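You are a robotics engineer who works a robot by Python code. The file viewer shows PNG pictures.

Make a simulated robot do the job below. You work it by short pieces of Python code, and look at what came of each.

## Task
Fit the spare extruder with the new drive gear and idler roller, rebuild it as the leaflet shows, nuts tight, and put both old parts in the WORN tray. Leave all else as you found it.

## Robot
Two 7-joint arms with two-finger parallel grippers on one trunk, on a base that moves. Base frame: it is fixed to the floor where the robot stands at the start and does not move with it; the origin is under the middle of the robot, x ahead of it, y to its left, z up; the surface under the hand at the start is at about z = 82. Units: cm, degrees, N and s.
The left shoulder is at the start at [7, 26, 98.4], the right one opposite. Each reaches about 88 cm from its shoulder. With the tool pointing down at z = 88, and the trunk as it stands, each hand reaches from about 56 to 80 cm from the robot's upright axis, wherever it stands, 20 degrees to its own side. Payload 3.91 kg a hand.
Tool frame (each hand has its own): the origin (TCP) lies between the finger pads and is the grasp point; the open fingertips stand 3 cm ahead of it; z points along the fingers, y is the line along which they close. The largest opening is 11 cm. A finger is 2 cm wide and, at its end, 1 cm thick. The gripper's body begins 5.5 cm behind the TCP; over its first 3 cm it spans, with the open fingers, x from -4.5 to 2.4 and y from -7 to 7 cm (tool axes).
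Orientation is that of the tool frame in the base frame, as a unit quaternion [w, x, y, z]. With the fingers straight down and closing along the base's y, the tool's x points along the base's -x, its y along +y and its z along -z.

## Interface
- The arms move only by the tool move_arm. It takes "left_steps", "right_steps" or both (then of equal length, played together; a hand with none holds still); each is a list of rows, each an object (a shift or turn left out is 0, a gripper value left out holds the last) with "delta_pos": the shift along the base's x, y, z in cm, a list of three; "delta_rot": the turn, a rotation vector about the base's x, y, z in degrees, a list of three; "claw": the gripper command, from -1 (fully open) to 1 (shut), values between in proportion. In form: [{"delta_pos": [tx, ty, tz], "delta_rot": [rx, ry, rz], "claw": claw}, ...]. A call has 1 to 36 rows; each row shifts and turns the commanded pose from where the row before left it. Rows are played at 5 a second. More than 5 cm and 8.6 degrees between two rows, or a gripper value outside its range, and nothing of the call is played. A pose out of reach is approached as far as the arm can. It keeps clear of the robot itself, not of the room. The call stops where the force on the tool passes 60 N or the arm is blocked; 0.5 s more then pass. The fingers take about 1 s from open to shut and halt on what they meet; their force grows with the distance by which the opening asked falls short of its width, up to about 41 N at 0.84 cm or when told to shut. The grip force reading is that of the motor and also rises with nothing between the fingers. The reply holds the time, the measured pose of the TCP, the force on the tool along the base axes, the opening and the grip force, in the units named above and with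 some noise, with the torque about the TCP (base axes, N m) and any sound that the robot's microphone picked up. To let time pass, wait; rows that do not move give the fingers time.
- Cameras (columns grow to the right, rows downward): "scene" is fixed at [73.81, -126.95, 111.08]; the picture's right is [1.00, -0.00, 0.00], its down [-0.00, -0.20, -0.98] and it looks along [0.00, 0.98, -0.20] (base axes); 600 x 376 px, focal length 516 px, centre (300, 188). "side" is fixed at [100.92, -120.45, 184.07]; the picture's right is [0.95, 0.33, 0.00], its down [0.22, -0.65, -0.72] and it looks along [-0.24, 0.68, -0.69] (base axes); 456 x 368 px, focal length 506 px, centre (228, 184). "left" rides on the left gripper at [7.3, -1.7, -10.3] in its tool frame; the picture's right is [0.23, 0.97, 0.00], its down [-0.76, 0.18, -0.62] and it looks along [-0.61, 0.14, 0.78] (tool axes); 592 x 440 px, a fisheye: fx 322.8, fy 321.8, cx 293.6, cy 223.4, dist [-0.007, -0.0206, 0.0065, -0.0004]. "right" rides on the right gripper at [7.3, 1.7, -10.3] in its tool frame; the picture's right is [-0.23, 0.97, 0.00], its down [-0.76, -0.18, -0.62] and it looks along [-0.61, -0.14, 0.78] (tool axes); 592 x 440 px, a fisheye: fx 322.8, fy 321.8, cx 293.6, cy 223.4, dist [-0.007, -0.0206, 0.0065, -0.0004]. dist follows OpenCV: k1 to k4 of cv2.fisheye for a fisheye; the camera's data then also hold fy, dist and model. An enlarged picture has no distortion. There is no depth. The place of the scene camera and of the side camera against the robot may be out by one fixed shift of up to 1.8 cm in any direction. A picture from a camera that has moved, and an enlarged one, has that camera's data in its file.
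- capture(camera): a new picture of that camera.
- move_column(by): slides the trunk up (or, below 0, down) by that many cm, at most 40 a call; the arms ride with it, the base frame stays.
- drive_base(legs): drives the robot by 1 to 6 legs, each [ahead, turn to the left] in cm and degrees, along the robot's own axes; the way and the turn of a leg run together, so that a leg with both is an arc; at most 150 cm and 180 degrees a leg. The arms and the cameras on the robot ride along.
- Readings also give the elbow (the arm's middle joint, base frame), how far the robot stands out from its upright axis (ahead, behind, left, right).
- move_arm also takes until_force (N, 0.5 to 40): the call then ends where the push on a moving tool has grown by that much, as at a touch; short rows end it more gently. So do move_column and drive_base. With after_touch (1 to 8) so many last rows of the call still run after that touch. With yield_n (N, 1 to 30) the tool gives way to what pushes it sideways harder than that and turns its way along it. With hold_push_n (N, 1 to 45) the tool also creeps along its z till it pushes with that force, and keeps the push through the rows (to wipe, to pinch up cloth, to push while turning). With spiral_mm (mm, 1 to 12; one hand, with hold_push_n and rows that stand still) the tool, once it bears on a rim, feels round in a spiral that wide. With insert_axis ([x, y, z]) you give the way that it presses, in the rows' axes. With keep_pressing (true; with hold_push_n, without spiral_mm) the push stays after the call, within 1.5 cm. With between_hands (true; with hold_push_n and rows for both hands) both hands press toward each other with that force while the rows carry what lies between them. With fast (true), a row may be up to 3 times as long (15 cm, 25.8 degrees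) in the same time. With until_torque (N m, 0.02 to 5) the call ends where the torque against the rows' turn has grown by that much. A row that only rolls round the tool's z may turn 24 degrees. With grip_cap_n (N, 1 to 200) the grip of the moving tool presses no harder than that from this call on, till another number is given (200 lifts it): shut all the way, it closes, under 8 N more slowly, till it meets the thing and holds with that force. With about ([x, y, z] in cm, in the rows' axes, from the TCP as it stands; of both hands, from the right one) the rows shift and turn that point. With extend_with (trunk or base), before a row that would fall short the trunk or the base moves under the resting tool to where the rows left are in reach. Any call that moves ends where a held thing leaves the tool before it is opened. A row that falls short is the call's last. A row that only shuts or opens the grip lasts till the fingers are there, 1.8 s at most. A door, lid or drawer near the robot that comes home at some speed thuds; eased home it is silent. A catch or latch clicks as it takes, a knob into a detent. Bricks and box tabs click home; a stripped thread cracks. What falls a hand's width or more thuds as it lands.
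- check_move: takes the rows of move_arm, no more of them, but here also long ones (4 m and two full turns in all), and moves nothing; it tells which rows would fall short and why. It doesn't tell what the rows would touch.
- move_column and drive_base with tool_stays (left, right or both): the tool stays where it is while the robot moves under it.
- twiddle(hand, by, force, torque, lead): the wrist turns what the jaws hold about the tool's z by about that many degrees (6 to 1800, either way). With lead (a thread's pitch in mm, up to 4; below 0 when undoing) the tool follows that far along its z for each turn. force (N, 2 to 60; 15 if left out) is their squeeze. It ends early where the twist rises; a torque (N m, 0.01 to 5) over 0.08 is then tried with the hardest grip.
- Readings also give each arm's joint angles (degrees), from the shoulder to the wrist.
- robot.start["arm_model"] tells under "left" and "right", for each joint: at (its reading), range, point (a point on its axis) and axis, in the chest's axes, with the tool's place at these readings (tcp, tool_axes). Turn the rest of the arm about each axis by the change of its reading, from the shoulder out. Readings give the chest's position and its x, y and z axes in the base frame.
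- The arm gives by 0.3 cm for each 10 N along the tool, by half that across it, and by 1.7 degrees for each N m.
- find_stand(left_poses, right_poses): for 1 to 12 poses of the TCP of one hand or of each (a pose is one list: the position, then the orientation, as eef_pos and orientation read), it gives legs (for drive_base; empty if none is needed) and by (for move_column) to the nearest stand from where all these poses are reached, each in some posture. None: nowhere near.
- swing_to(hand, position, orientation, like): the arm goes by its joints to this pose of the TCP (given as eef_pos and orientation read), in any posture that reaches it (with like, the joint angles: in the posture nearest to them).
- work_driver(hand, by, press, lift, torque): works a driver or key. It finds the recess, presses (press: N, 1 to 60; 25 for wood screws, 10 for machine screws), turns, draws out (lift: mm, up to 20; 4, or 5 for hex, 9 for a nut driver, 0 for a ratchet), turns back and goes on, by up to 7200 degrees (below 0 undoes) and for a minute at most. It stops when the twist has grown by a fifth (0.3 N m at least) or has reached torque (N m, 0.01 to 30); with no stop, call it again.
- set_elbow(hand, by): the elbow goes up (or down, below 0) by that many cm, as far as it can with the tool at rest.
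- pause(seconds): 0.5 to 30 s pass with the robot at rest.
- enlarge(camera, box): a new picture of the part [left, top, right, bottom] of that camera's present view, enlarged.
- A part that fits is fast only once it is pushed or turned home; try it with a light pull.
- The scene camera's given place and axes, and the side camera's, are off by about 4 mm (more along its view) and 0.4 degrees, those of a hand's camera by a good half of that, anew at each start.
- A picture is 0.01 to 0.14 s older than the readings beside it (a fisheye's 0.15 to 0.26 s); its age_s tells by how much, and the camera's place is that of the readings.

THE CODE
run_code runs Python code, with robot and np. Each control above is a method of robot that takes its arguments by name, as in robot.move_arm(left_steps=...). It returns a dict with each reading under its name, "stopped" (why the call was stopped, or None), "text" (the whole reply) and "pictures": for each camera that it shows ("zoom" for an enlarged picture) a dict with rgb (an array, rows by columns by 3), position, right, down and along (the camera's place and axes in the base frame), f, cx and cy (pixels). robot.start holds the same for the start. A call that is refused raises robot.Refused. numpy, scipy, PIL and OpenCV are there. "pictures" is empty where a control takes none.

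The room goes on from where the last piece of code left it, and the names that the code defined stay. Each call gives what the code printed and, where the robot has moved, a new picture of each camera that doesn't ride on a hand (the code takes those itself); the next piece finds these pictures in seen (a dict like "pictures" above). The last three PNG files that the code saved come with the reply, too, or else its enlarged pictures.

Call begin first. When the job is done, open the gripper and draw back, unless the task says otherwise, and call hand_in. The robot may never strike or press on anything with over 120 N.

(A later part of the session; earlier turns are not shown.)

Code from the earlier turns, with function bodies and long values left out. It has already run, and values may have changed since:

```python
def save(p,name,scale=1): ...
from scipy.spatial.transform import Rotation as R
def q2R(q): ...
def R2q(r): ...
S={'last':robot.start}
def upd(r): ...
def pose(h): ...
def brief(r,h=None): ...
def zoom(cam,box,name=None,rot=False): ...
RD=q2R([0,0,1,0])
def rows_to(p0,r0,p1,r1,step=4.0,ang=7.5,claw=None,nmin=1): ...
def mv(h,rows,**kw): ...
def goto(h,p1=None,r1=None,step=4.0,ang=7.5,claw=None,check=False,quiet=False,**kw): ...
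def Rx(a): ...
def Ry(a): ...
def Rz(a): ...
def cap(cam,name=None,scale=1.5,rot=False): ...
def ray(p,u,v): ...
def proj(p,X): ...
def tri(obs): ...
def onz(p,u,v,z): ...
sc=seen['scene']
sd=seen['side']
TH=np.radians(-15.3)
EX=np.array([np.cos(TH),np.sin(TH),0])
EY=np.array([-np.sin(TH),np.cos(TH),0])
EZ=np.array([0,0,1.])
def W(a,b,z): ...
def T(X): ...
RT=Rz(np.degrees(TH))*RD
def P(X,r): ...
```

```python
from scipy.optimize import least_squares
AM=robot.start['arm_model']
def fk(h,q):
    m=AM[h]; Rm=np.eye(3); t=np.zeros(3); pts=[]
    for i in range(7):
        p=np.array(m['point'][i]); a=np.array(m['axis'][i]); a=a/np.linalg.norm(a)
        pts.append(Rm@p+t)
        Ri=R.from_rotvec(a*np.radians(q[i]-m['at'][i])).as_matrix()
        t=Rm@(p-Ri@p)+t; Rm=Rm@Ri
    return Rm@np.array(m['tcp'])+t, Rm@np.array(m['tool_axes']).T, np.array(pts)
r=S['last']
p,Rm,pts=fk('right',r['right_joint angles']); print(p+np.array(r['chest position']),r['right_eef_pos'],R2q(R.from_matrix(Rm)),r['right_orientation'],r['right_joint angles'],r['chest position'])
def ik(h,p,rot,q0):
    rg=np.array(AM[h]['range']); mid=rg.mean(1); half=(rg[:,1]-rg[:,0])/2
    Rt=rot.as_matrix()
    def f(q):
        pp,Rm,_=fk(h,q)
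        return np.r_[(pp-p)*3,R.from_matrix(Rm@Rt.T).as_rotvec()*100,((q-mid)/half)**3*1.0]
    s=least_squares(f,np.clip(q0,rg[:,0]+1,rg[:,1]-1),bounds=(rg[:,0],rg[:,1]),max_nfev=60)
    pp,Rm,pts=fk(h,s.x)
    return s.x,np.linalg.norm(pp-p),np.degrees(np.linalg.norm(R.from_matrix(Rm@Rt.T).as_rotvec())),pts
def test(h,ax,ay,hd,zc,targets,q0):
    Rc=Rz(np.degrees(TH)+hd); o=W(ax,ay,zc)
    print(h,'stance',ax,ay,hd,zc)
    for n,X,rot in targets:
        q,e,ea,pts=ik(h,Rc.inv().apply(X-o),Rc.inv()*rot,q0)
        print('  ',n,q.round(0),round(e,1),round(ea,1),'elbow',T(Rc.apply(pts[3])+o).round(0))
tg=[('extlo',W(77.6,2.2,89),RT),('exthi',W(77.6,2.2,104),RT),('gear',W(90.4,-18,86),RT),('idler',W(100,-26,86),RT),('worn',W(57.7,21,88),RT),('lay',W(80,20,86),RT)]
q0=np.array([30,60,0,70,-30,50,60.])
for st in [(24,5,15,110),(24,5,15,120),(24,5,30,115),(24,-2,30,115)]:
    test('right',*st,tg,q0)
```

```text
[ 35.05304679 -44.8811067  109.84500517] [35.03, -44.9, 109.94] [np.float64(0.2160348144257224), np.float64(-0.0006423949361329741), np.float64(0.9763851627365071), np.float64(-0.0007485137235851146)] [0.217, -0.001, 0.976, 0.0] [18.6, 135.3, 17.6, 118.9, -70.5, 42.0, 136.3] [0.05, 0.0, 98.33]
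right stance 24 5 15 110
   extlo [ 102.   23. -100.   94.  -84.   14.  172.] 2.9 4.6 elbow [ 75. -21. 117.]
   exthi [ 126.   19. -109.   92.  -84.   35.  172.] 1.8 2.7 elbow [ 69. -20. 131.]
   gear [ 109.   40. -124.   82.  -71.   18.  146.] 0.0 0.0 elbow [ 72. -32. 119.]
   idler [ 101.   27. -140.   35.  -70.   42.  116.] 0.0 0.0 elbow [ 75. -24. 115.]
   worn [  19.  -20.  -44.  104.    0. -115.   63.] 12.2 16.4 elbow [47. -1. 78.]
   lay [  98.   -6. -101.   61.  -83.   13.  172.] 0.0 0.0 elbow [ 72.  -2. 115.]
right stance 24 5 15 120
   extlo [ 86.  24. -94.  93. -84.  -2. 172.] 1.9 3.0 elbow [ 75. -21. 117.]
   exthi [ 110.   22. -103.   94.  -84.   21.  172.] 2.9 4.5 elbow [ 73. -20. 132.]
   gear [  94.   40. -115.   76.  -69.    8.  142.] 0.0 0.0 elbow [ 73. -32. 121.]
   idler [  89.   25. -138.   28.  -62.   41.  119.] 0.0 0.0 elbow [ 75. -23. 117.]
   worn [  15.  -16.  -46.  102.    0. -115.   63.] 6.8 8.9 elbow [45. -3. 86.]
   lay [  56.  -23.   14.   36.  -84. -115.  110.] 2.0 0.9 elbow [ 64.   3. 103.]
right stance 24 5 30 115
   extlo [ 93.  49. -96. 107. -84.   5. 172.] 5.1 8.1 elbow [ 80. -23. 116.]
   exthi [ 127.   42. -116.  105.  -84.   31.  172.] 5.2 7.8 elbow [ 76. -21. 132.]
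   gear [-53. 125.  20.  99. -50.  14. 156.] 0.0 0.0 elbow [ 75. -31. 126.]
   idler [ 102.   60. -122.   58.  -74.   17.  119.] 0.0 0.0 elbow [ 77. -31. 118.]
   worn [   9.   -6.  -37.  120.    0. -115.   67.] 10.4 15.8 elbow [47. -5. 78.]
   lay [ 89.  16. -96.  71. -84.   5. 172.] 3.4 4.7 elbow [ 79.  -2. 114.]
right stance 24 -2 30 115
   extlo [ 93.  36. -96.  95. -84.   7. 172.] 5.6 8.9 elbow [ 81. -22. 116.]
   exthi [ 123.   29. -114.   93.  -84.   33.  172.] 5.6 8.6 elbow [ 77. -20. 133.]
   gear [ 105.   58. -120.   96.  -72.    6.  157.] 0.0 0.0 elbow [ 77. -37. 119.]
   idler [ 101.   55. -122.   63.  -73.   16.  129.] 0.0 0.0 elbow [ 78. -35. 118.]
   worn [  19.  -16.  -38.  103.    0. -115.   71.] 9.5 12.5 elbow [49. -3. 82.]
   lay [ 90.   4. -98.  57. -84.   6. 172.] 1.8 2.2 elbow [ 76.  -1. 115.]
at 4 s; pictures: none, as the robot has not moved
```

```python
import time
rng=np.random.default_rng(0)
def ikm(h,p,rot,n=8,seeds=[]):
    rg=np.array(AM[h]['range']); sols=[]
    for q0 in list(seeds)+[rg[:,0]+(rg[:,1]-rg[:,0])*(0.1+0.8*rng.random(7)) for _ in range(n)]:
        q,e,ea,pts=ik(h,p,rot,np.array(q0,float))
        if e<0.1 and ea<0.2:
            m=np.min(np.minimum(q-rg[:,0],rg[:,1]-q))
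            if not any(np.abs(q-s[1]).max()<10 for s in sols): sols.append((m,q,pts))
    return sorted(sols,key=lambda s:-s[0])
def test2(h,ax,ay,hd,zc,targets,yaw):
    Rc=Rz(np.degrees(TH)+hd); o=W(ax,ay,zc)
    print(h,'stance',ax,ay,hd,zc,'yaw',yaw)
    for n,X,rot in targets:
        s=ikm(h,Rc.inv().apply(X-o),Rc.inv()*Rz(yaw)*rot,n=4,seeds=[[80,10,0,60,0,0,0],[100,20,-90,60,-20,20,0],[0,100,20,70,-30,30,0]])
        print('  ',n,[(round(m),q.round(0).astype(int).tolist(),T(Rc.apply(pts[3])+o).round(0).astype(int).tolist()) for m,q,pts in s[:2]])
t0=time.time()
tg2=[tg[0],tg[1],tg[2],tg[3],tg[5],tg[4]]
test2('right',24,5,15,115,tg2,180)
test2('right',24,5,0,115,tg2,180)
test2('left',24,-10,0,115,tg2,180)
print(time.time()-t0)
```

```text
right stance 24 5 15 115 yaw 180
   extlo [(21, [109, 20, -120, 105, -63, 11, 8], [74, -19, 125])]
   exthi [(20, [129, 19, -122, 105, -64, 31, 8], [69, -20, 137])]
   gear [(17, [103, 40, -123, 81, -67, 14, -34], [73, -32, 120]), (14, [105, -9, 126, 83, 58, 19, 30], [72, -6, 123])]
   idler [(11, [97, 16, 136, 37, 62, 41, 44], [75, -21, 117]), (9, [96, 27, -138, 33, -66, 40, -62], [75, -24, 116])]
   lay [(15, [101, -8, -120, 66, -64, 22, 1], [71, -1, 120])]
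   worn [(9, [108, -14, -110, 107, -62, 10, 45], [68, 2, 125])]
right stance 24 5 0 115 yaw 180
   extlo [(21, [107, -1, -118, 86, -63, 19, -3], [68, -18, 124])]
   exthi [(22, [126, -1, -120, 86, -62, 38, -3], [63, -17, 136])]
   gear [(18, [99, 12, -125, 56, -66, 26, -44], [68, -26, 119]), (6, [100, -17, 130, 57, 63, 28, 47], [68, -12, 120])]
   idler []
   lay []
   worn []
left stance 24 -10 0 115 yaw 180
   extlo [(21, [108, 12, -120, 96, -63, 15, -8], [67, 22, 125])]
   exthi [(21, [127, 11, -122, 95, -63, 34, -8], [62, 21, 136])]
   gear []
   idler []
   lay [(18, [104, 33, -122, 92, -66, 11, -32], [63, 35, 121]), (4, [110, -19, 135, 95, 51, 16, 17], [66, 6, 126])]
   worn [(0, [122, -17, 141, 144, 41, -9, -18], [63, 7, 132]), (0, [-54, 143, 29, 144, -45, -9, -2], [58, 37, 131])]
15.618385314941406
at 4 s; pictures: none, as the robot has not moved
```

```python
c=goto('left',[38,22,108],RD,check=True)
RU=Rz(180)*RD
for X,rot in [([38,28,108],Ry(-30)*RU),([35,30,92],Rz(-25)*Ry(-70)*RU)]:
    s=ikm('left',np.array(X)-np.array([0,0,98.3]),rot,n=10)
    print([(round(m),q.round(0).astype(int).tolist(),(pts[3]+[0,0,98.3]).round(0).tolist()) for m,q,pts in s[:4]])
```

```text
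left hand would fall short: row 6, 7, 8 (row 6: joint 1, 7 at its end (1 is at the shoulder); short by 0.9 cm and 0.0 degrees; another posture of the arm reaches the last pose; with extend_with the robot looks for a place from which the rows are in reach)
[(6, [-2, 141, 53, 133, -64, 34, -3], [10.0, 48.0, 129.0]), (4, [166, 44, -109, 133, -78, 34, -3], [15.0, 50.0, 127.0])]
[]
at 4 s; pictures: scene, side
```

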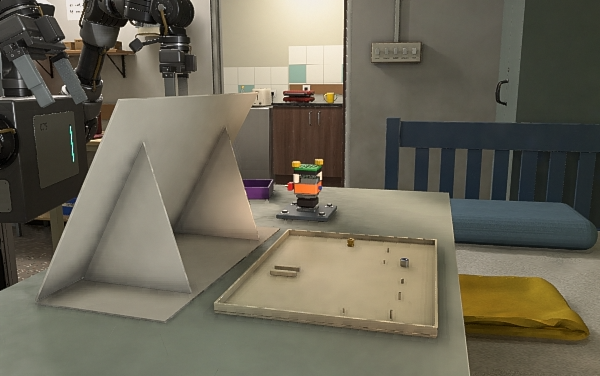

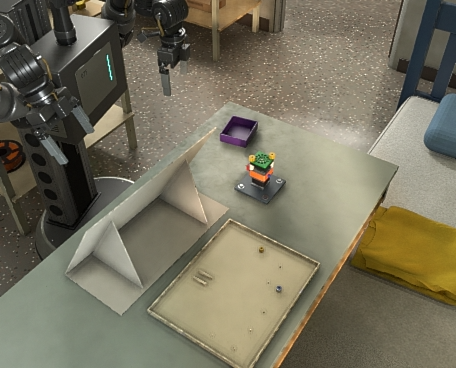

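```python
c=goto('left',[34,-5,103],RD,check=True)
c=goto('left',[35,-7,103],Ry(-10)*RD,check=True)
c=goto('right',[27,-42,103],Ry(-5)*RD,check=True)
```

```text
every row is in reach
every row is in reach
every row is in reach
at 4 s; pictures: scene, side
```

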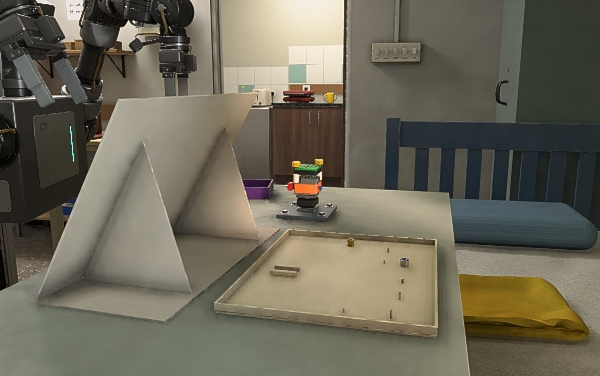

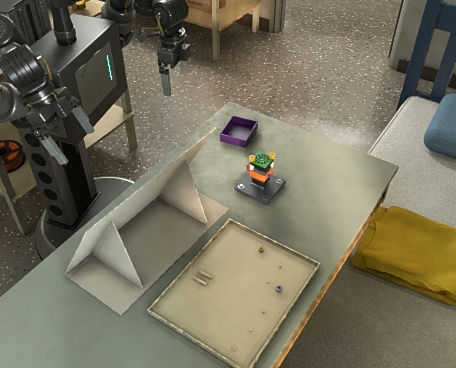

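```python
r=goto('left',[33,-5,101],RD)
pl=cap('left','a.png',1.5,True)
```

```text
left pos [33.04, -5.19, 101.13] q [0.0, -0.001, 1.0, 0.0] F [0.3, -0.1, 0.4] T [0.03, -0.04, -0.01] w 10.99 gf 0.0 | stop None t 5.6
at 6 s; pictures: scene, side, a.png
```

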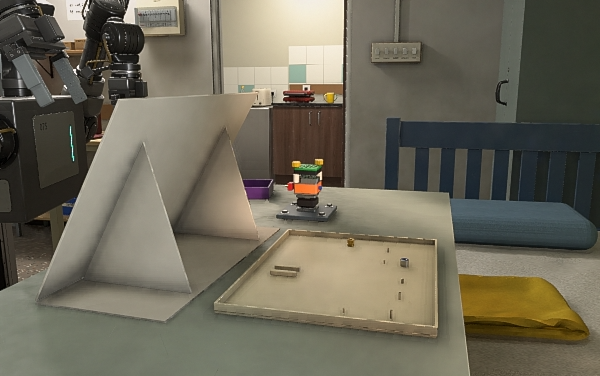

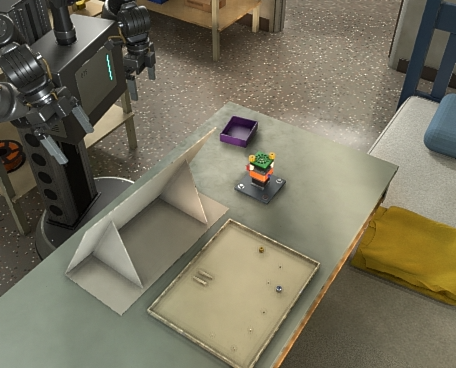

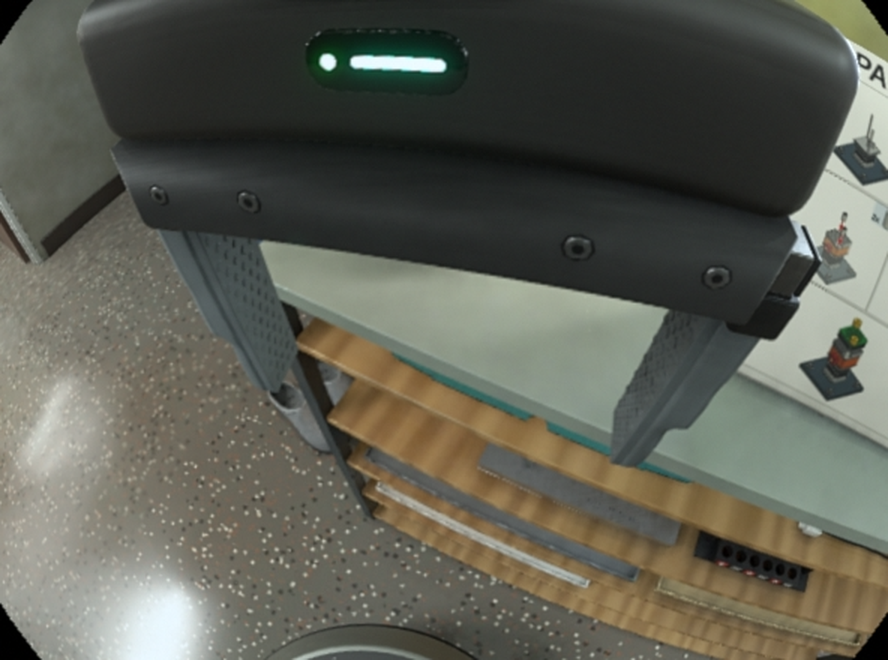

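```python
def un(x,y,s=1.5): return 592-x/s-0.5,440-y/s-0.5
for n,(x,y),zs in [('legfoot',(370,517),[0,5]),('lowshelf',(600,620),[0,5,10,15]),('lowshelf2',(450,558),[0,5,10,15]),('tableedge',(450,365),[82]),('tableedge',(800,520),[82]),('base',(370,625),[10,20,30]),('slipper',(280,410),[0])]:
    print(n,[T(onz(pl,*un(x,y),z)).tolist() for z in zs])
print(S['last']['stands out'])
tg3=[tg[0],tg[1],('gear',W(90.4,-18,86),RT),('idler',W(100,-26,86),RT),('lay',W(75,18,86),RT),tg[4]]
test2('right',13,0,30,112,tg3,180)
test2('right',13,0,45,112,tg3,180)
```

```text
legfoot [[45.3, 30.96, 0.0], [44.45, 29.59, 5.0]]
lowshelf [[46.68, -27.87, 0.0], [45.78, -26.61, 5.0], [44.86, -25.36, 10.0], [43.96, -24.1, 15.0]]
lowshelf2 [[45.75, 9.84, 0.0], [44.89, 9.41, 5.0], [44.02, 8.97, 10.0], [43.16, 8.54, 15.0]]
tableedge [[44.02, 9.46, 82.0]]
tableedge [[43.42, -20.12, 82.0]]
base [[23.16, 15.78, 10.0], [23.48, 14.24, 20.0], [23.81, 12.7, 30.0]]
slipper [[57.32, 68.37, 0.0]]
[38.3, 28.4, 32.3, 60.3]
right stance 13 0 30 112 yaw 180
   extlo [(17, [112, 32, -125, 91, -67, 18, -3], [68, -19, 123]), (4, [117, -19, 135, 94, 53, 23, 47], [56, 6, 127])]
   exthi [(13, [132, 26, -134, 88, -70, 37, -6], [63, -18, 134]), (7, [133, -16, 135, 90, 59, 41, 52], [52, 3, 136])]
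   gear [(23, [105, 12, 124, 64, 61, 29, 40], [68, -10, 120]), (12, [106, 46, -128, 60, -72, 22, -45], [69, -27, 118])]
   idler [(14, [74, 33, 8, 16, 19, -93, 158], [70, -22, 106])]
   lay [(19, [105, 9, -124, 70, -65, 24, 2], [66, -3, 120])]
   worn [(23, [111, 3, -117, 100, -61, 17, 36], [63, 0, 124])]
right stance 13 0 45 112 yaw 180
   extlo [(16, [117, -7, 123, 109, 54, 16, 35], [59, 12, 128]), (14, [-47, 133, 25, 109, -53, 17, 6], [71, -17, 128])]
   exthi [(15, [135, -8, 120, 106, 56, 37, 38], [54, 8, 138]), (9, [-29, 138, 24, 105, -63, 35, 2], [65, -19, 136])]
   gear [(28, [111, 27, 117, 80, 56, 25, 25], [72, -5, 123]), (25, [-41, 121, -1, 82, -46, 28, -30], [70, -26, 124])]
   idler [(15, [66, 49, 10, 20, 61, -100, 116], [73, -17, 105]), (5, [107, 53, 142, 37, 46, 55, 26], [73, -21, 116])]
   lay [(18, [108, 34, -124, 92, -66, 15, 12], [72, -4, 121])]
   worn [(21, [113, 22, -119, 117, -63, 10, 47], [68, 2, 125])]
at 6 s; pictures: none, as the robot has not moved
```

```python
def ori(yaw=0,tilt=0,tdir=0):
    # yaw relative to table frame (0 = camera on far side, jaws close along ey); tilt outward toward direction tdir
    return Rz(np.degrees(TH)+tdir)*Ry(-tilt)*Rz(yaw-tdir)*RU
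tg4=[('extlo',W(77.6,2.2,89),ori()),('exthi',W(77.6,2.2,105),ori()),('gear',W(90.4,-18,86),ori(-20,10,-20)),('idler25',W(100,-26,86),ori(-25,25,-25)),('idler25hi',W(100,-26,95),ori(-25,25,-25)),('lay1',W(70,18,85),ori()),('lay2',W(90,18,85),ori()),('worn',W(57.7,21,88),ori())]
test2('left',13.5,-14,-40,115,tg4,0)
test2('left',13.5,-20,-45,115,tg4,0)
```

```text
left stance 13.5 -14 -40 115 yaw 0
   extlo [(29, [113, 7, 116, 113, 55, 10, 11], [67, -15, 128]), (27, [-33, 120, 4, 113, -51, 11, -13], [67, 18, 129])]
   exthi [(25, [133, 2, 107, 112, 55, 33, 12], [60, -13, 140]), (16, [-11, 131, 0, 112, -61, 32, -15], [60, 18, 139])]
   gear [(18, [99, 46, -116, 74, -66, 4, -40], [73, 2, 118]), (0, [-66, 144, 26, 80, -39, 17, -24], [72, -2, 125])]
   idler25 [(27, [62, 5, 20, 45, 57, -73, 118], [65, -17, 100]), (24, [87, 34, -96, 43, -60, -7, -66], [73, -5, 113])]
   idler25hi [(19, [100, 34, -108, 47, -65, 2, -60], [73, -5, 120])]
   lay1 [(24, [113, 31, 112, 120, 51, 2, -17], [72, 0, 126]), (24, [12, 114, -54, 120, -44, 2, -33], [58, 29, 128])]
   lay2 [(28, [106, 38, 119, 69, 56, 25, 18], [73, 3, 121]), (20, [-46, 116, -5, 73, -40, 31, -42], [68, 19, 124])]
   worn [(5, [28, 128, -79, 139, -37, -6, -37], [49, 32, 134])]
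left stance 13.5 -20 -45 115 yaw 0
   extlo [(30, [116, 22, 111, 114, 52, 10, 0], [71, -16, 129]), (30, [-3, 116, -30, 114, -49, 11, -23], [64, 16, 130])]
   exthi [(30, [135, 13, 96, 113, 54, 33, 1], [63, -17, 140]), (16, [8, 131, -25, 113, -60, 31, -26], [57, 15, 139])]
   gear [(26, [103, 7, 118, 87, 58, 5, 20], [68, -27, 122]), (15, [101, 63, -114, 85, -69, -1, -44], [74, 3, 118])]
   idler25 [(25, [93, 6, 108, 63, 59, -9, 39], [68, -28, 116]), (24, [87, 54, -96, 63, -60, -10, -62], [75, -4, 114])]
   idler25hi [(18, [104, 53, -108, 65, -66, -3, -58], [74, -4, 120]), (9, [53, 25, 3, 70, 50, -106, 135], [69, -16, 97])]
   lay1 [(26, [27, 121, -81, 114, -35, 8, -45], [56, 23, 130])]
   lay2 [(40, [-26, 107, -26, 67, -44, 33, -54], [68, 14, 123]), (30, [112, 53, 117, 64, 52, 30, 10], [73, 2, 121])]
   worn [(15, [132, 54, 83, 129, 54, 1, -51], [70, 6, 128]), (14, [-15, 129, -101, 130, 24, 2, -52], [63, 12, 136])]
at 6 s; pictures: none, as the robot has not moved
```

```python
r=upd(robot.move_column(by=17)); brief(r); print(r['chest position'])
c=goto('right',[38,-48,124],Rz(170)*Ry(20)*RD,check=True)
print(r['right_joint angles'])
```

```text
left pos [33.04, -5.33, 118.04] q [-0.001, 0.0, 1.0, 0.0] F [0.3, 0.7, 0.1] T [-0.04, 0.0, 0.03] w 10.99 gf 0.0 | stop None t 8.2
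right pos [35.07, -45.12, 126.74] q [0.217, 0.0, 0.976, 0.0] F [0.1, -0.4, 0.7] T [-0.02, 0.05, 0.01] w 11.02 gf 0.0 | stop None t 8.2
[0.1, -0.13, 115.32]
every row is in reach
[18.8, 135.4, 17.2, 119.0, -70.1, 42.0, 136.4]
at 8 s; pictures: scene, side
```

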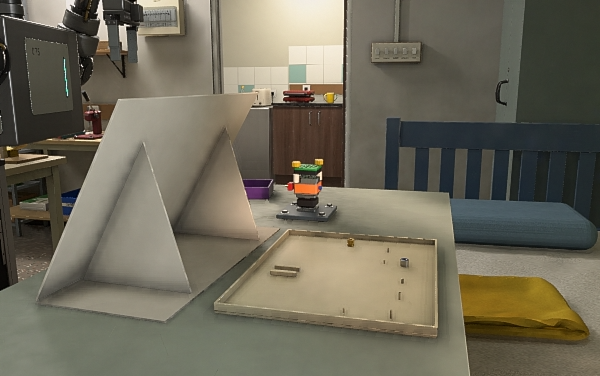

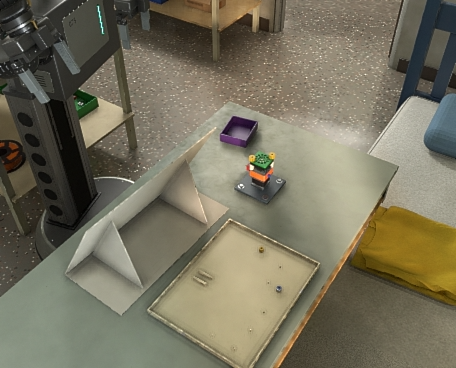

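```python
r=goto('right',[38,-48,120],Ry(-10)*RD)
r=goto('right',[38,-48,120],Ry(-10)*Rz(170)*RD)
print(r['right_joint angles'],r['right_elbow'],r['stands out'])
pr=cap('right','a.png',1.5,True)
```

```text
right pos [38.05, -47.89, 120.09] q [0.087, 0.0, 0.996, -0.001] F [0.3, -0.4, -0.2] T [0.0, 0.03, -0.02] w 11.02 gf 0.0 | stop None t 9.2
right pos [37.95, -47.9, 120.12] q [-0.008, 0.993, -0.085, 0.083] F [-0.7, 0.0, -0.2] T [0.01, -0.01, -0.01] w 11.02 gf 0.0 | stop None t 14.2
[4.0, 139.5, 8.9, 112.8, -66.1, 44.4, -40.9] [8.14, -50.26, 144.85] [45.6, 28.4, 32.3, 58.3]
at 14 s; pictures: scene, side, a.png
```

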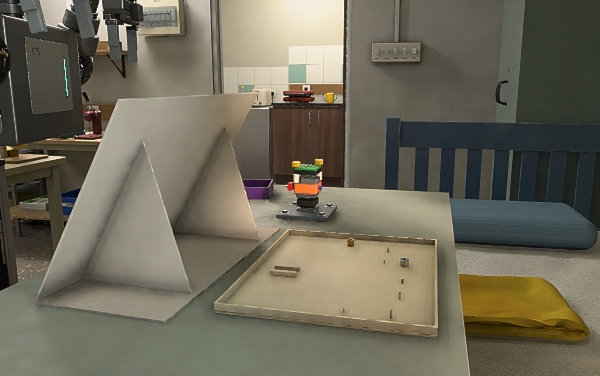

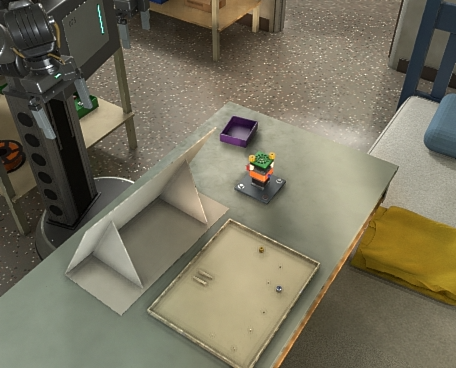

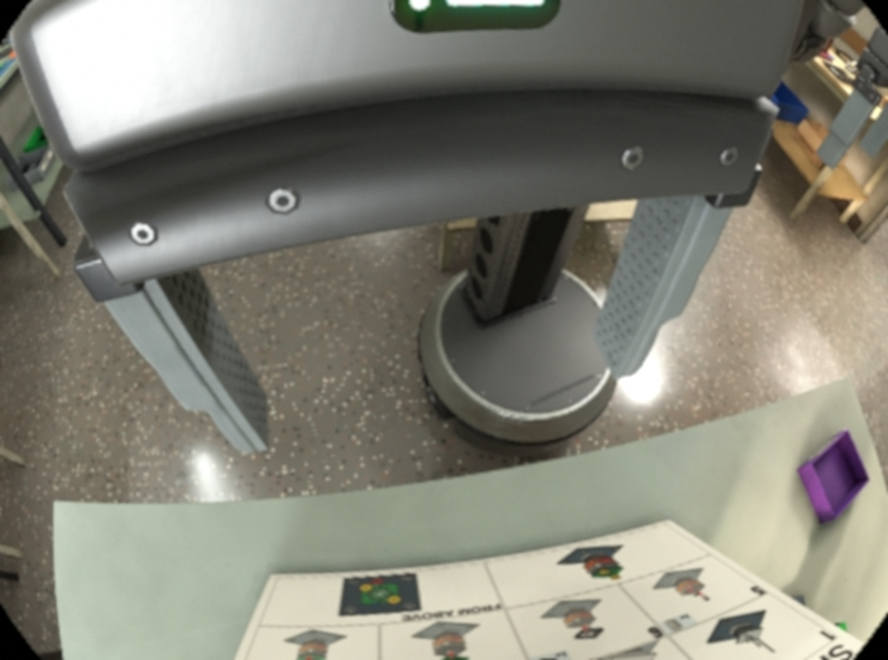

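```python
r=upd(robot.swing_to(hand='left',position=[46,20,120],orientation=[float(x) for x in R2q(Rz(20)*RU)],like=[-10,125,0,110,-55,30,0]))
brief(r,'left'); print(r['left_joint angles'],r['left_elbow'],r['stands out'],r['robot x, y, heading'])
```

```text
left pos [45.94, 20.03, 119.96] q [0.0, 0.985, 0.173, 0.001] F [0.1, 0.7, -0.4] T [-0.03, 0.0, 0.02] w 10.99 gf 0.1 | stop None t 17.5
[150.3, 21.1, -123.7, 103.4, -70.9, 51.6, 3.9] [26.34, 37.14, 145.97] [54.9, 28.4, 44.7, 58.3] [-0.11, 0.26, -0.2]
at 18 s; pictures: scene, side
```

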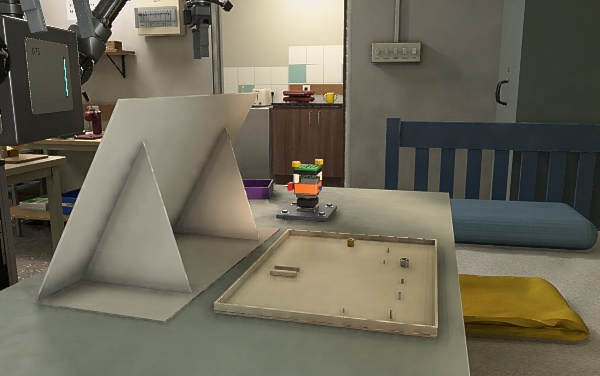

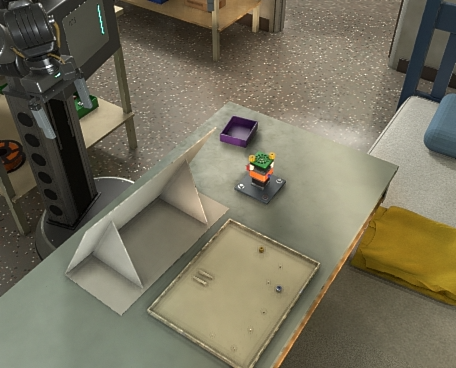

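```python
r=upd(robot.drive_base(legs=[[0,-67],[20.5,0]],until_force=10)); print(r['text'])
print(T([*r['robot x, y, heading'][:2],0]))
```

```text
time_s: 31.4
left_eef_pos: [44.5, -53.17, 120.01]
left_orientation: [0.002, 0.918, -0.397, 0.0]
left_ft_force: [-0.3, 0.2, -0.5]
left_wrist_torque: [0.0, 0.0, 0.0]
left_width: 10.99
left_gripper_force: 0.0
left_joint angles: [150.9, 20.9, -124.7, 103.5, -69.7, 51.9, 4.4]
left_elbow: [52.66, -28.23, 146.07]
right_eef_pos: [-20.88, -72.44, 120.11]
right_orientation: [0.039, 0.782, -0.618, 0.073]
right_ft_force: [0.1, 0.9, 0.2]
right_wrist_torque: [0.01, -0.03, -0.02]
right_width: 11.02
right_gripper_force: 0.1
right_joint angles: [3.9, 139.4, 8.9, 112.9, -66.0, 44.2, -40.6]
right_elbow: [-35.08, -46.27, 144.34]
trunk travel left (down, up): [-66.4, 27.6]
robot x, y, heading: [7.92, -18.77, -66.7]
stands out: [55.0, 28.4, 44.6, 58.3]
chest position: [8.12, -18.77, 115.41]
chest axes: [[0.3939, -0.9192, -0.0006], [0.9192, 0.3939, 0.0001], [0.0001, -0.0006, 1.0]]
[ 12.59 -16.01   0.  ]
at 31 s; pictures: scene, side
```

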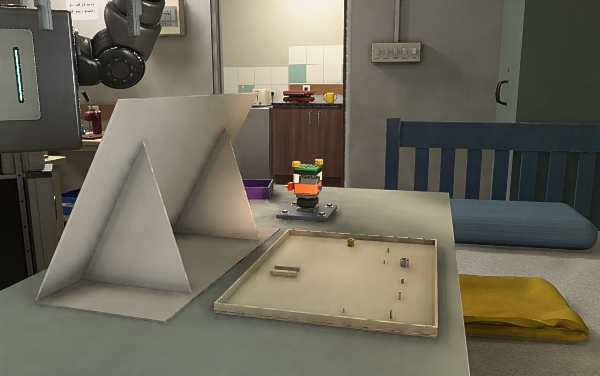

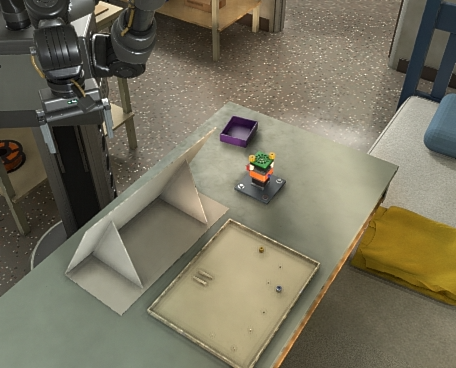

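```python
r=upd(robot.drive_base(legs=[[0,11]])); print(r['robot x, y, heading'],r['stopped'])
def jinfo(h='left'):
    r=S['last']; print('  joints',r[h+'_joint angles'],'elbowT',T(r[h+'_elbow']),'chest z',r['chest position'][2],'TCP T',T(r[h+'_eef_pos']))
jinfo()
c=goto('left',W(70,5,120),ori(),check=True)
```

```text
[8.09, -18.86, -55.3] None
  joints [150.9, 20.8, -124.8, 103.4, -69.7, 51.9, 4.3] elbowT [ 56.83  -4.92 146.39] chest z 115.47 TCP T [ 60.76 -30.36 119.96]
left hand would fall short: row 6, 7, 8, 9, 10 (row 6: joint 1, 5 at its end (1 is at the shoulder); short by 0.7 cm and 0.0 degrees; another posture of the arm reaches the last pose; with extend_with the robot looks for a place from which the rows are in reach)
at 33 s; pictures: scene, side
```

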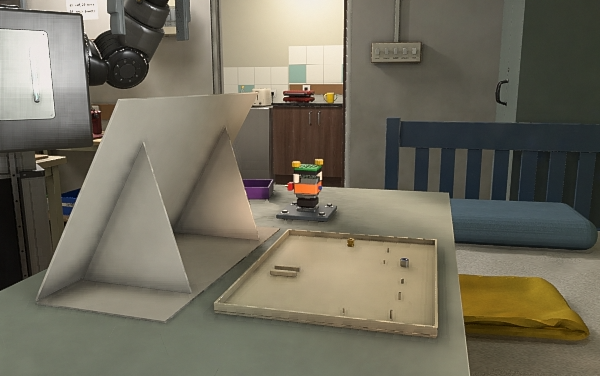

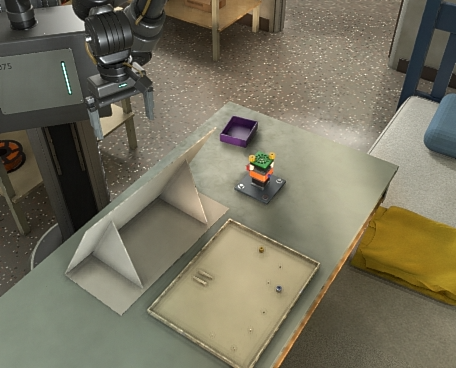

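```python
def chest():
    r=S['last']; return np.array(r['chest position']), R.from_matrix(np.array(r['chest axes']).T)
o,Rc=chest(); print(Rc.as_euler('zyx',degrees=True), np.array(S['last']['chest axes']))
p,Rm,pts=fk('left',S['last']['left_joint angles']); print(o+Rc.apply(p), o+Rc.inv().apply(p), S['last']['left_eef_pos'])
```

```text
[-5.55280638e+01  4.43150263e-02 -9.99471585e-03] [[ 5.660e-01 -8.244e-01 -3.000e-04]
 [ 8.244e-01  5.660e-01 -7.000e-04]
 [ 8.000e-04  2.000e-04  1.000e+00]]
[ 50.78999201 -45.28562779 120.07846488] [ 17.7772711   30.54482253 120.14579226] [50.59, -45.32, 119.96]
at 33 s; pictures: none, as the robot has not moved
```

```python
def ikw(X,rot,q0,h='left',dz=0):
    o,Rc=chest(); o=o+np.array([0,0,dz])
    q,e,ea,pts=ik(h,Rc.inv().apply(X-o),Rc.inv()*rot,np.array(q0,float))
    rg=np.array(AM[h]['range']); m=np.min(np.minimum(q-rg[:,0],rg[:,1]-q))
    return q.round(0).astype(int).tolist(),round(e,1),round(m),T(Rc.apply(pts[3])+o).round(0).tolist()
tg5=tg4+[('hi',W(77.6,2.2,115),ori()),('layhi',W(75,18,102),ori()),('near',W(64,5,85),ori()),('gearhi',W(90,-18,100),ori(-20,10,-20))]
for dz in [0,7]:
  print('dz',dz)
  for n,X,rot in tg5:
    print(n,'A',ikw(X,rot,[110,30,-120,100,-65,10,-10],dz=dz),'B',ikw(X,rot,[-15,118,-15,110,-50,12,-15],dz=dz))
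```

```text
dz 0
extlo A ([117, 81, -122, 109, -84, 2, -23], np.float64(0.0), 0, [65.0, 22.0, 118.0]) B ([-30, 118, 0, 112, -51, 11, -16], np.float64(0.0), 29, [66.0, 17.0, 129.0])
exthi A ([152, 65, -147, 107, -84, 21, -19], np.float64(4.9), 0, [65.0, 18.0, 130.0]) B ([-9, 130, -4, 111, -60, 31, -19], np.float64(0.0), 17, [59.0, 17.0, 139.0])
gear A ([99, 48, -115, 74, -67, 3, -43], np.float64(0.0), 17, [73.0, 2.0, 118.0]) B ([-66, 142, 26, 80, -39, 17, -26], np.float64(0.0), 0, [72.0, -2.0, 125.0])
idler25 A ([86, 37, -95, 44, -60, -7, -68], np.float64(0.0), 24, [73.0, -6.0, 113.0]) B ([-66, 147, 18, 74, -21, 10, -25], np.float64(4.7), 0, [71.0, -5.0, 126.0])
idler25hi A ([99, 37, -107, 48, -64, 1, -61], np.float64(0.0), 20, [72.0, -5.0, 120.0]) B ([-66, 147, 32, 63, -39, 18, -36], np.float64(0.9), 0, [71.0, -6.0, 126.0])
lay1 A ([15, 114, -58, 117, -43, 4, -37], np.float64(0.0), 27, [57.0, 28.0, 128.0]) B ([15, 114, -58, 117, -43, 4, -37], np.float64(0.0), 27, [57.0, 28.0, 128.0])
lay2 A ([100, 78, -116, 56, -78, 11, -71], np.float64(0.0), 6, [67.0, 20.0, 116.0]) B ([-48, 116, -7, 70, -38, 34, -43], np.float64(0.0), 18, [68.0, 17.0, 124.0])
worn A ([30, 128, -83, 136, -36, -4, -42], np.float64(0.0), 8, [48.0, 30.0, 134.0]) B ([30, 128, -83, 136, -36, -4, -42], np.float64(0.0), 8, [48.0, 30.0, 134.0])
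hi A ([160, 56, -147, 106, -84, 31, -15], np.float64(8.4), 0, [62.0, 16.0, 136.0]) B ([-5, 139, -3, 102, -67, 45, -27], np.float64(0.0), 8, [55.0, 15.0, 144.0])
layhi A ([140, 78, -147, 81, -84, 11, -51], np.float64(15.7), 0, [65.0, 22.0, 121.0]) B ([13, 129, -39, 109, -57, 29, -40], np.float64(0.0), 18, [53.0, 25.0, 138.0])
near A ([-17, 112, -20, 137, -48, -10, -7], np.float64(0.0), 7, [63.0, 22.0, 127.0]) B ([-17, 112, -20, 137, -48, -10, -7], np.float64(0.0), 7, [63.0, 22.0, 127.0])
gearhi A ([121, 45, -129, 77, -72, 17, -40], np.float64(0.0), 12, [71.0, 2.0, 128.0]) B ([-51, 141, 30, 81, -56, 25, -32], np.float64(0.0), 6, [69.0, 0.0, 132.0])
dz 7
extlo A ([93, 80, -108, 105, -75, -4, -25], np.float64(0.0), 9, [66.0, 22.0, 122.0]) B ([-46, 117, 5, 108, -43, 5, -17], np.float64(0.0), 20, [68.0, 16.0, 132.0])
exthi A ([147, 72, -147, 109, -84, 14, -20], np.float64(1.8), 0, [65.0, 21.0, 132.0]) B ([-16, 125, -4, 113, -56, 22, -16], np.float64(0.0), 22, [62.0, 18.0, 142.0])
gear A ([86, 47, -107, 69, -63, -2, -47], np.float64(0.0), 21, [73.0, 1.0, 120.0]) B ([-66, 147, 8, 86, -18, 13, -16], np.float64(3.3), 0, [71.0, -5.0, 133.0])
idler25 A ([76, 34, -86, 35, -55, -10, -77], np.float64(0.0), 29, [72.0, -7.0, 115.0]) B ([-66, 147, 12, 80, -14, 4, -22], np.float64(9.2), 0, [71.0, -5.0, 133.0])
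idler25hi A ([89, 37, -98, 46, -61, -5, -66], np.float64(0.0), 23, [73.0, -5.0, 122.0]) B ([-66, 147, 21, 72, -24, 12, -27], np.float64(3.6), 0, [71.0, -5.0, 133.0])
lay1 A ([8, 106, -60, 112, -37, -2, -39], np.float64(0.0), 32, [59.0, 28.0, 130.0]) B ([8, 106, -60, 112, -38, -2, -39], np.float64(0.0), 32, [59.0, 28.0, 130.0])
lay2 A ([80, 75, -105, 52, -68, 13, -70], np.float64(0.0), 16, [67.0, 19.0, 119.0]) B ([-65, 117, -4, 66, -22, 33, -34], np.float64(0.0), 1, [70.0, 15.0, 127.0])
worn A ([7, 118, -84, 131, -13, -12, -44], np.float64(0.0), 13, [56.0, 27.0, 137.0]) B ([7, 118, -84, 131, -13, -12, -44], np.float64(0.0), 13, [56.0, 27.0, 137.0])
hi A ([154, 62, -147, 107, -84, 24, -18], np.float64(6.1), 0, [64.0, 18.0, 138.0]) B ([-7, 133, -4, 109, -62, 35, -20], np.float64(0.0), 14, [58.0, 17.0, 147.0])
layhi A ([138, 85, -147, 86, -84, 6, -51], np.float64(11.4), 0, [63.0, 25.0, 125.0]) B ([11, 122, -44, 110, -51, 20, -38], np.float64(0.0), 25, [56.0, 26.0, 141.0])
near A ([30, 89, -59, 131, -68, -19, -12], np.float64(0.0), 13, [62.0, 26.0, 121.0]) B ([-38, 103, -5, 131, -49, -18, -12], np.float64(0.0), 13, [65.0, 23.0, 127.0])
gearhi A ([110, 48, -122, 78, -69, 9, -40], np.float64(0.0), 15, [72.0, 2.0, 130.0]) B ([-58, 140, 30, 82, -49, 19, -29], np.float64(0.0), 7, [71.0, -0.0, 136.0])
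at 33 s; pictures: none, as the robot has not moved
```

```python
LA=W(70.6,-9.5,108.9); LB=W(70.0,-50,108.9); LF=W(53,-9.5,82)
def leaf_clear(pts):
    # min distance of the arm's centre line (shoulder..wrist) from leaflet top edge and left edge
    P_=np.vstack([np.linspace(pts[i],pts[j],25) for i,j in [(1,3),(3,4),(4,5)]])
    E=np.vstack([np.linspace(LA,LB,60),np.linspace(LA,LF,40)])
    return round(float(np.min(np.linalg.norm(P_[:,None]-E[None],axis=2))),1)
def iks(X,rot,q0,hd,zc,ax=12.8,ay=-16,h='left'):
    Rc=Rz(np.degrees(TH)+hd); o=W(ax,ay,zc)
    q,e,ea,pts=ik(h,Rc.inv().apply(X-o),Rc.inv()*rot,np.array(q0,float))
    rg=np.array(AM[h]['range']); m=np.min(np.minimum(q-rg[:,0],rg[:,1]-q)); pw=Rc.apply(pts)+o
    return q.round(0).astype(int).tolist(),float(round(e,1)),round(m),T(pw[3]).round(0).tolist(),leaf_clear(pw)
for hd in [-60,-75]:
  for zc in [118,128]:
    print(hd,zc)
    for n,X,rot in [('gear0',W(90.4,-18,85.6),ori(-10)),('gear15',W(90.4,-18,85.6),ori(-10,15,-10)),('id20',W(100,-26,85.6),ori(-15,20,-15)),('id30',W(100,-26,85.6),ori(-15,30,-15)),('st',W(92,10,85.6),ori(20,20,20))]:
        print('  ',n,'A',iks(X,rot,[100,50,-110,70,-65,10,-30],hd,zc),'B',iks(X,rot,[-15,118,-15,80,-50,12,-15],hd,zc))
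pr=cap('right','a.png',1.5,True)
```

```text
-60 118
   gear0 A ([97, 77, -112, 78, -75, 5, -39], 0.0, 9, [76.0, -0.0, 118.0], 12.0) B ([-49, 118, 2, 85, -40, 21, -21], 0.0, 17, [76.0, -6.0, 127.0], 15.2)
   gear15 A ([77, 85, -89, 94, -70, -15, -32], 0.0, 14, [74.0, 4.0, 117.0], 11.2) B ([-40, 111, 1, 97, -42, -3, -20], 0.0, 26, [75.0, -1.0, 126.0], 12.9)
   id20 A ([82, 69, -95, 64, -63, -10, -51], 0.0, 21, [77.0, -6.0, 116.0], 7.7) B ([-64, 126, 9, 72, -27, 11, -20], 0.0, 2, [76.0, -12.0, 125.0], 15.0)
   id30 A ([70, 74, -80, 75, -57, -24, -50], 0.0, 27, [76.0, -2.0, 114.0], 8.3) B ([-61, 122, 9, 81, -25, -5, -20], 0.0, 5, [76.0, -10.0, 125.0], 14.1)
   st A ([26, 111, -80, 92, -31, -2, -17], 0.0, 36, [68.0, 13.0, 128.0], 20.9) B ([15, 112, -76, 92, -24, -1, -14], 0.0, 35, [69.0, 11.0, 129.0], 20.6)
-60 128
   gear0 A ([70, 73, -97, 70, -63, 3, -42], 0.0, 21, [76.0, -3.0, 123.0], 14.5) B ([-66, 122, -2, 83, -18, 18, -12], 1.9, 0, [76.0, -10.0, 133.0], 16.6)
   gear15 A ([50, 79, -77, 86, -55, -17, -37], 0.0, 29, [75.0, 2.0, 122.0], 12.6) B ([50, 79, -77, 86, -55, -17, -37], 0.0, 29, [75.0, 2.0, 122.0], 12.6)
   id20 A ([61, 63, -79, 53, -53, -12, -58], 0.0, 31, [76.0, -8.0, 119.0], 11.0) B ([-66, 126, -1, 80, -13, 3, -14], 6.2, 0, [76.0, -12.0, 134.0], 18.0)
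   id30 A ([47, 67, -63, 65, -45, -25, -60], 0.0, 39, [75.0, -4.0, 117.0], 10.0) B ([-66, 124, 0, 84, -12, -10, -15], 5.9, 0, [76.0, -11.0, 134.0], 16.5)
   st A ([1, 99, -72, 83, -16, -4, -12], 0.0, 48, [72.0, 9.0, 131.0], 21.1) B ([1, 99, -72, 83, -16, -4, -12], 0.0, 48, [72.0, 9.0, 131.0], 21.1)
-75 118
   gear0 A ([6, 109, -57, 90, -39, 19, -27], 0.0, 38, [75.0, -7.0, 128.0], 15.6) B ([6, 109, -57, 90, -39, 19, -27], 0.0, 38, [75.0, -7.0, 128.0], 15.6)
   gear15 A ([19, 111, -69, 102, -33, -3, -24], 0.0, 36, [74.0, -4.0, 129.0], 13.0) B ([19, 111, -69, 102, -33, -3, -24], 0.0, 36, [74.0, -4.0, 129.0], 13.0)
   id20 A ([-2, 99, -33, 77, -44, 1, -39], 0.0, 40, [77.0, -9.0, 122.0], 12.4) B ([-2, 99, -33, 77, -44, 1, -39], 0.0, 40, [77.0, -9.0, 122.0], 12.4)
   id30 A ([13, 100, -52, 86, -34, -12, -35], 0.0, 47, [76.0, -7.0, 123.0], 13.0) B ([13, 100, -52, 86, -34, -12, -35], 0.0, 47, [76.0, -7.0, 123.0], 13.0)
   st A ([28, 117, -120, 88, 2, 5, -7], 0.0, 27, [72.0, 1.0, 130.0], 18.4) B ([-18, 108, -108, 87, 33, 1, 12], 0.0, 39, [76.0, -8.0, 127.0], 15.9)
-75 128
   gear0 A ([4, 95, -57, 80, -39, 13, -32], 0.0, 45, [77.0, -8.0, 129.0], 16.8) B ([4, 95, -57, 80, -39, 13, -32], 0.0, 45, [77.0, -8.0, 129.0], 16.8)
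   gear15 A ([5, 99, -66, 93, -22, -7, -24], 0.0, 48, [77.0, -7.0, 131.0], 14.0) B ([5, 99, -66, 93, -22, -7, -24], 0.0, 48, [77.0, -7.0, 131.0], 14.0)
   id20 A ([21, 85, -55, 66, -41, -5, -47], 0.0, 43, [77.0, -10.0, 123.0], 15.0) B ([21, 85, -55, 66, -41, -5, -47], 0.0, 43, [77.0, -10.0, 123.0], 15.0)
   id30 A ([10, 88, -54, 76, -27, -15, -41], 0.0, 57, [77.0, -9.0, 125.0], 14.7) B ([10, 88, -54, 76, -27, -15, -41], 0.0, 57, [77.0, -9.0, 125.0], 14.7)
   st A ([99, 129, -127, 74, -45, -11, -49], 0.0, 18, [64.0, 13.0, 123.0], 21.2) B ([-21, 96, -99, 77, 27, -3, 13], 0.0, 45, [76.0, -6.0, 129.0], 17.6)
at 33 s; pictures: a.png
```

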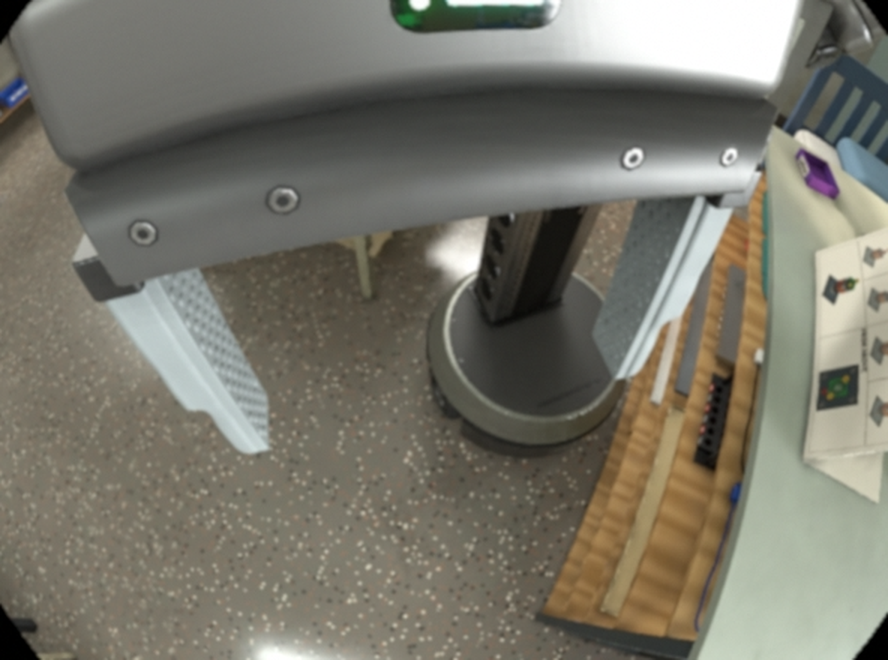

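```python
print('bench leg',onz(pr,*un(367,297),0),'shelf front',T(onz(pr,*un(545,615),0)),T(onz(pr,*un(620,420),0)))
for hd in [-60,-70]:
  for zc in [124]:
    print(hd,zc)
    for n,X,rot in [('extlo',W(77.6,2.2,89),ori()),('ext',W(77.6,2.2,97),ori()),('exthi',W(77.6,2.2,108),ori()),('lay1',W(70,17,85),ori()),('lay2',W(86,17,85),ori()),('lay3',W(90,3,85),ori()),('near',W(64,4,85),ori()),('worn',W(57.7,21,88),ori()),('gear0',W(90.4,-18,85.6),ori(-10)),('id10',W(100,-26,85.6),ori(-15,10,-15)),('id20',W(100,-26,85.6),ori(-15,20,-15))]:
        print('  ',n,iks(X,rot,[10,100,-60,90,-35,10,-30],hd,zc))
```

```text
bench leg [-43.21  -3.43   0.  ] shelf front [ 49.39 -77.88   0.  ] [ 47.92 -15.67   0.  ]
-60 124
   extlo ([16, 113, -74, 113, -30, 2, -24], 0.0, 31, [69.0, 11.0, 136.0], 13.6)
   ext ([27, 121, -71, 117, -44, 9, -25], 0.0, 26, [65.0, 14.0, 140.0], 15.4)
   exthi ([30, 132, -58, 118, -56, 22, -26], 0.0, 15, [60.0, 15.0, 145.0], 22.7)
   lay1 ([-15, 109, -98, 109, 22, 1, -32], 0.0, 35, [72.0, 8.0, 133.0], 25.4)
   lay2 ([-4, 104, -86, 78, 0, 26, -29], 0.0, 43, [72.0, 9.0, 130.0], 25.1)
   lay3 ([1, 99, -53, 79, -40, 18, -38], 0.0, 44, [72.0, 8.0, 127.0], 19.7)
   near ([-4, 110, -84, 131, -1, -21, -27], 0.0, 13, [71.0, 8.0, 134.0], 13.8)
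   worn ([-27, 101, -116, 121, 53, -8, -49], 0.0, 23, [72.0, 9.0, 129.0], 24.2)
   gear0 ([80, 75, -103, 74, -67, 4, -40], 0.0, 17, [76.0, -2.0, 121.0], 13.8)
   id10 ([78, 58, -101, 41, -62, 7, -58], 0.0, 22, [76.0, -13.0, 119.0], 10.5)
   id20 ([69, 66, -85, 59, -57, -12, -55], 0.0, 27, [76.0, -7.0, 118.0], 9.8)
-70 124
   extlo ([-6, 117, -92, 112, 8, 5, -20], 0.0, 30, [73.0, -3.0, 138.0], 13.5)
   ext ([-3, 129, -94, 116, 6, 13, -21], 0.0, 18, [69.0, -4.0, 145.0], 15.4)
   exthi ([42, 141, -77, 116, -55, 23, -33], 0.0, 6, [58.0, 12.0, 145.0], 22.7)
   lay1 ([-29, 97, -113, 101, 51, -1, -25], 0.0, 33, [75.0, -1.0, 126.0], 18.2)
   lay2 ([-24, 96, -108, 68, 46, 21, -2], 0.0, 38, [75.0, -0.0, 125.0], 17.5)
   lay3 ([-3, 105, -85, 81, -2, 25, -19], 0.0, 42, [75.0, -2.0, 131.0], 18.3)
   near ([-19, 106, -101, 128, 31, -18, -34], 0.0, 16, [75.0, -3.0, 131.0], 13.8)
   worn ([-47, 85, -117, 111, 76, -9, -45], 0.0, 8, [73.0, 4.0, 121.0], 16.7)
   gear0 ([-19, 96, -19, 82, -53, 10, -35], 0.0, 31, [76.0, -4.0, 126.0], 15.7)
   id10 ([68, 76, -91, 52, -61, 4, -56], 0.0, 23, [77.0, -12.0, 119.0], 11.3)
   id20 ([49, 82, -70, 67, -53, -9, -51], 0.0, 31, [77.0, -7.0, 119.0], 11.3)
at 33 s; pictures: none, as the robot has not moved
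```

```python
r=upd(robot.move_column(by=10.5))
r=upd(robot.drive_base(legs=[[0,-32]])); print(r['robot x, y, heading'],r['stopped']); jinfo()
c=goto('left',W(86,-18,118),ori(-10,10,-10),check=True)
```

```text
[8.03, -18.75, -87.5] None
  joints [150.8, 20.8, -124.7, 103.3, -69.8, 51.9, 4.2] elbowT [ 56.09 -29.41 156.82] chest z 125.98 TCP T [ 45.69 -53.62 130.49]
left hand would fall short: row 7, 8, 9, 10, 11, 12, 13, 14 (row 7: joint 1, 3, 5 at its end (1 is at the shoulder); short by 1.6 cm and 1.0 degrees; another posture of the arm reaches the last pose; with extend_with the robot looks for a place from which the rows are in reach)
at 37 s; pictures: scene, side
```

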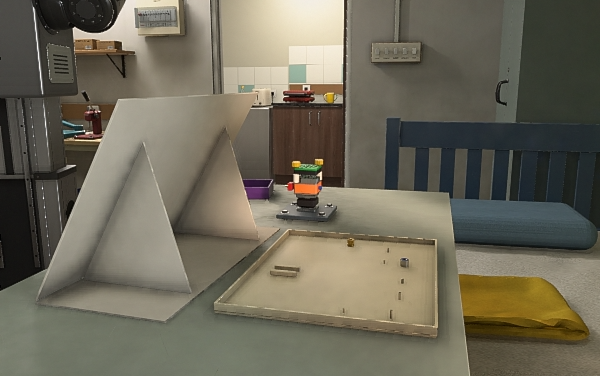

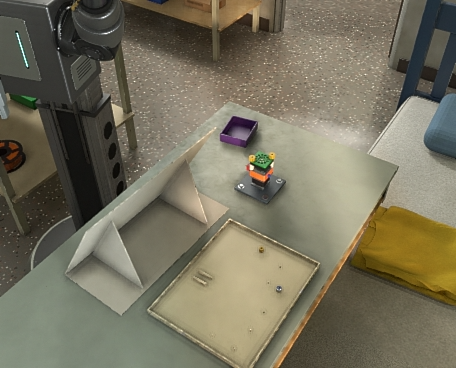

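```python
Xs=W(84,-18,123); rs=ori(-10,15,-10)
res=ikw(Xs,rs,[10,120,-50,90,-50,30,-30]); print(res)
q0=np.array(S['last']['left_joint angles']); q1=np.array(res[0],float)
o,Rc=chest()
for t in np.linspace(0,1,8):
    p,Rm,pts=fk('left',q0+(q1-q0)*t); pw=Rc.apply(pts)+o
    print(T(Rc.apply(p)+o),T(pw[3]),leaf_clear(pw))
```

```text
([26, 137, -35, 113, -65, 24, -20], np.float64(0.0), 10, [62.0, 2.0, 151.0])
[ 45.77 -53.68 130.63] [ 55.98 -29.6  156.82] 35.4
[ 47.59 -54.25 123.92] [ 66.64 -31.24 146.85] 32.4
[ 52.07 -53.01 117.93] [ 73.92 -27.36 136.08] 25.1
[ 59.01 -49.03 112.2 ] [ 77.28 -18.66 128.19] 16.9
[ 67.17 -41.49 107.92] [ 76.93  -7.81 126.  ] 15.2
[ 74.89 -31.34 107.5 ] [ 73.68   1.45 130.39] 18.6
[ 80.76 -21.96 112.7 ] [ 68.58   5.56 139.84] 24.9
[ 83.86 -18.02 122.51] [ 62.53   2.5  150.9 ] 33.1
at 37 s; pictures: none, as the robot has not moved
```

```python
Xs=W(70,-38,130); rs=ori(-35,20,-40)
res=ikw(Xs,rs,[10,125,-20,100,-60,30,-10]); print(res)
try:
    r=upd(robot.swing_to(hand='left',position=[float(x) for x in Xs],orientation=[float(x) for x in R2q(rs)],like=[float(x) for x in res[0]]))
    brief(r,'left'); jinfo()
except robot.Refused as e: print('refused',e)
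```

```text
([5, 138, 14, 122, -68, 30, -6], np.float64(0.0), 9, [63.0, -8.0, 155.0])
left pos [57.53, -55.14, 129.99] q [0.085, 0.892, -0.42, 0.147] F [0.0, -0.4, 0.2] T [-0.01, -0.03, 0.01] w 10.99 gf 0.2 | stop None t 42.6
  joints [5.0, 137.9, 14.0, 121.7, -68.4, 30.0, -6.3] elbowT [ 63.42  -7.62 154.56] chest z 125.96 TCP T [ 70.04 -38.01 129.99]
at 43 s; pictures: scene, side
```

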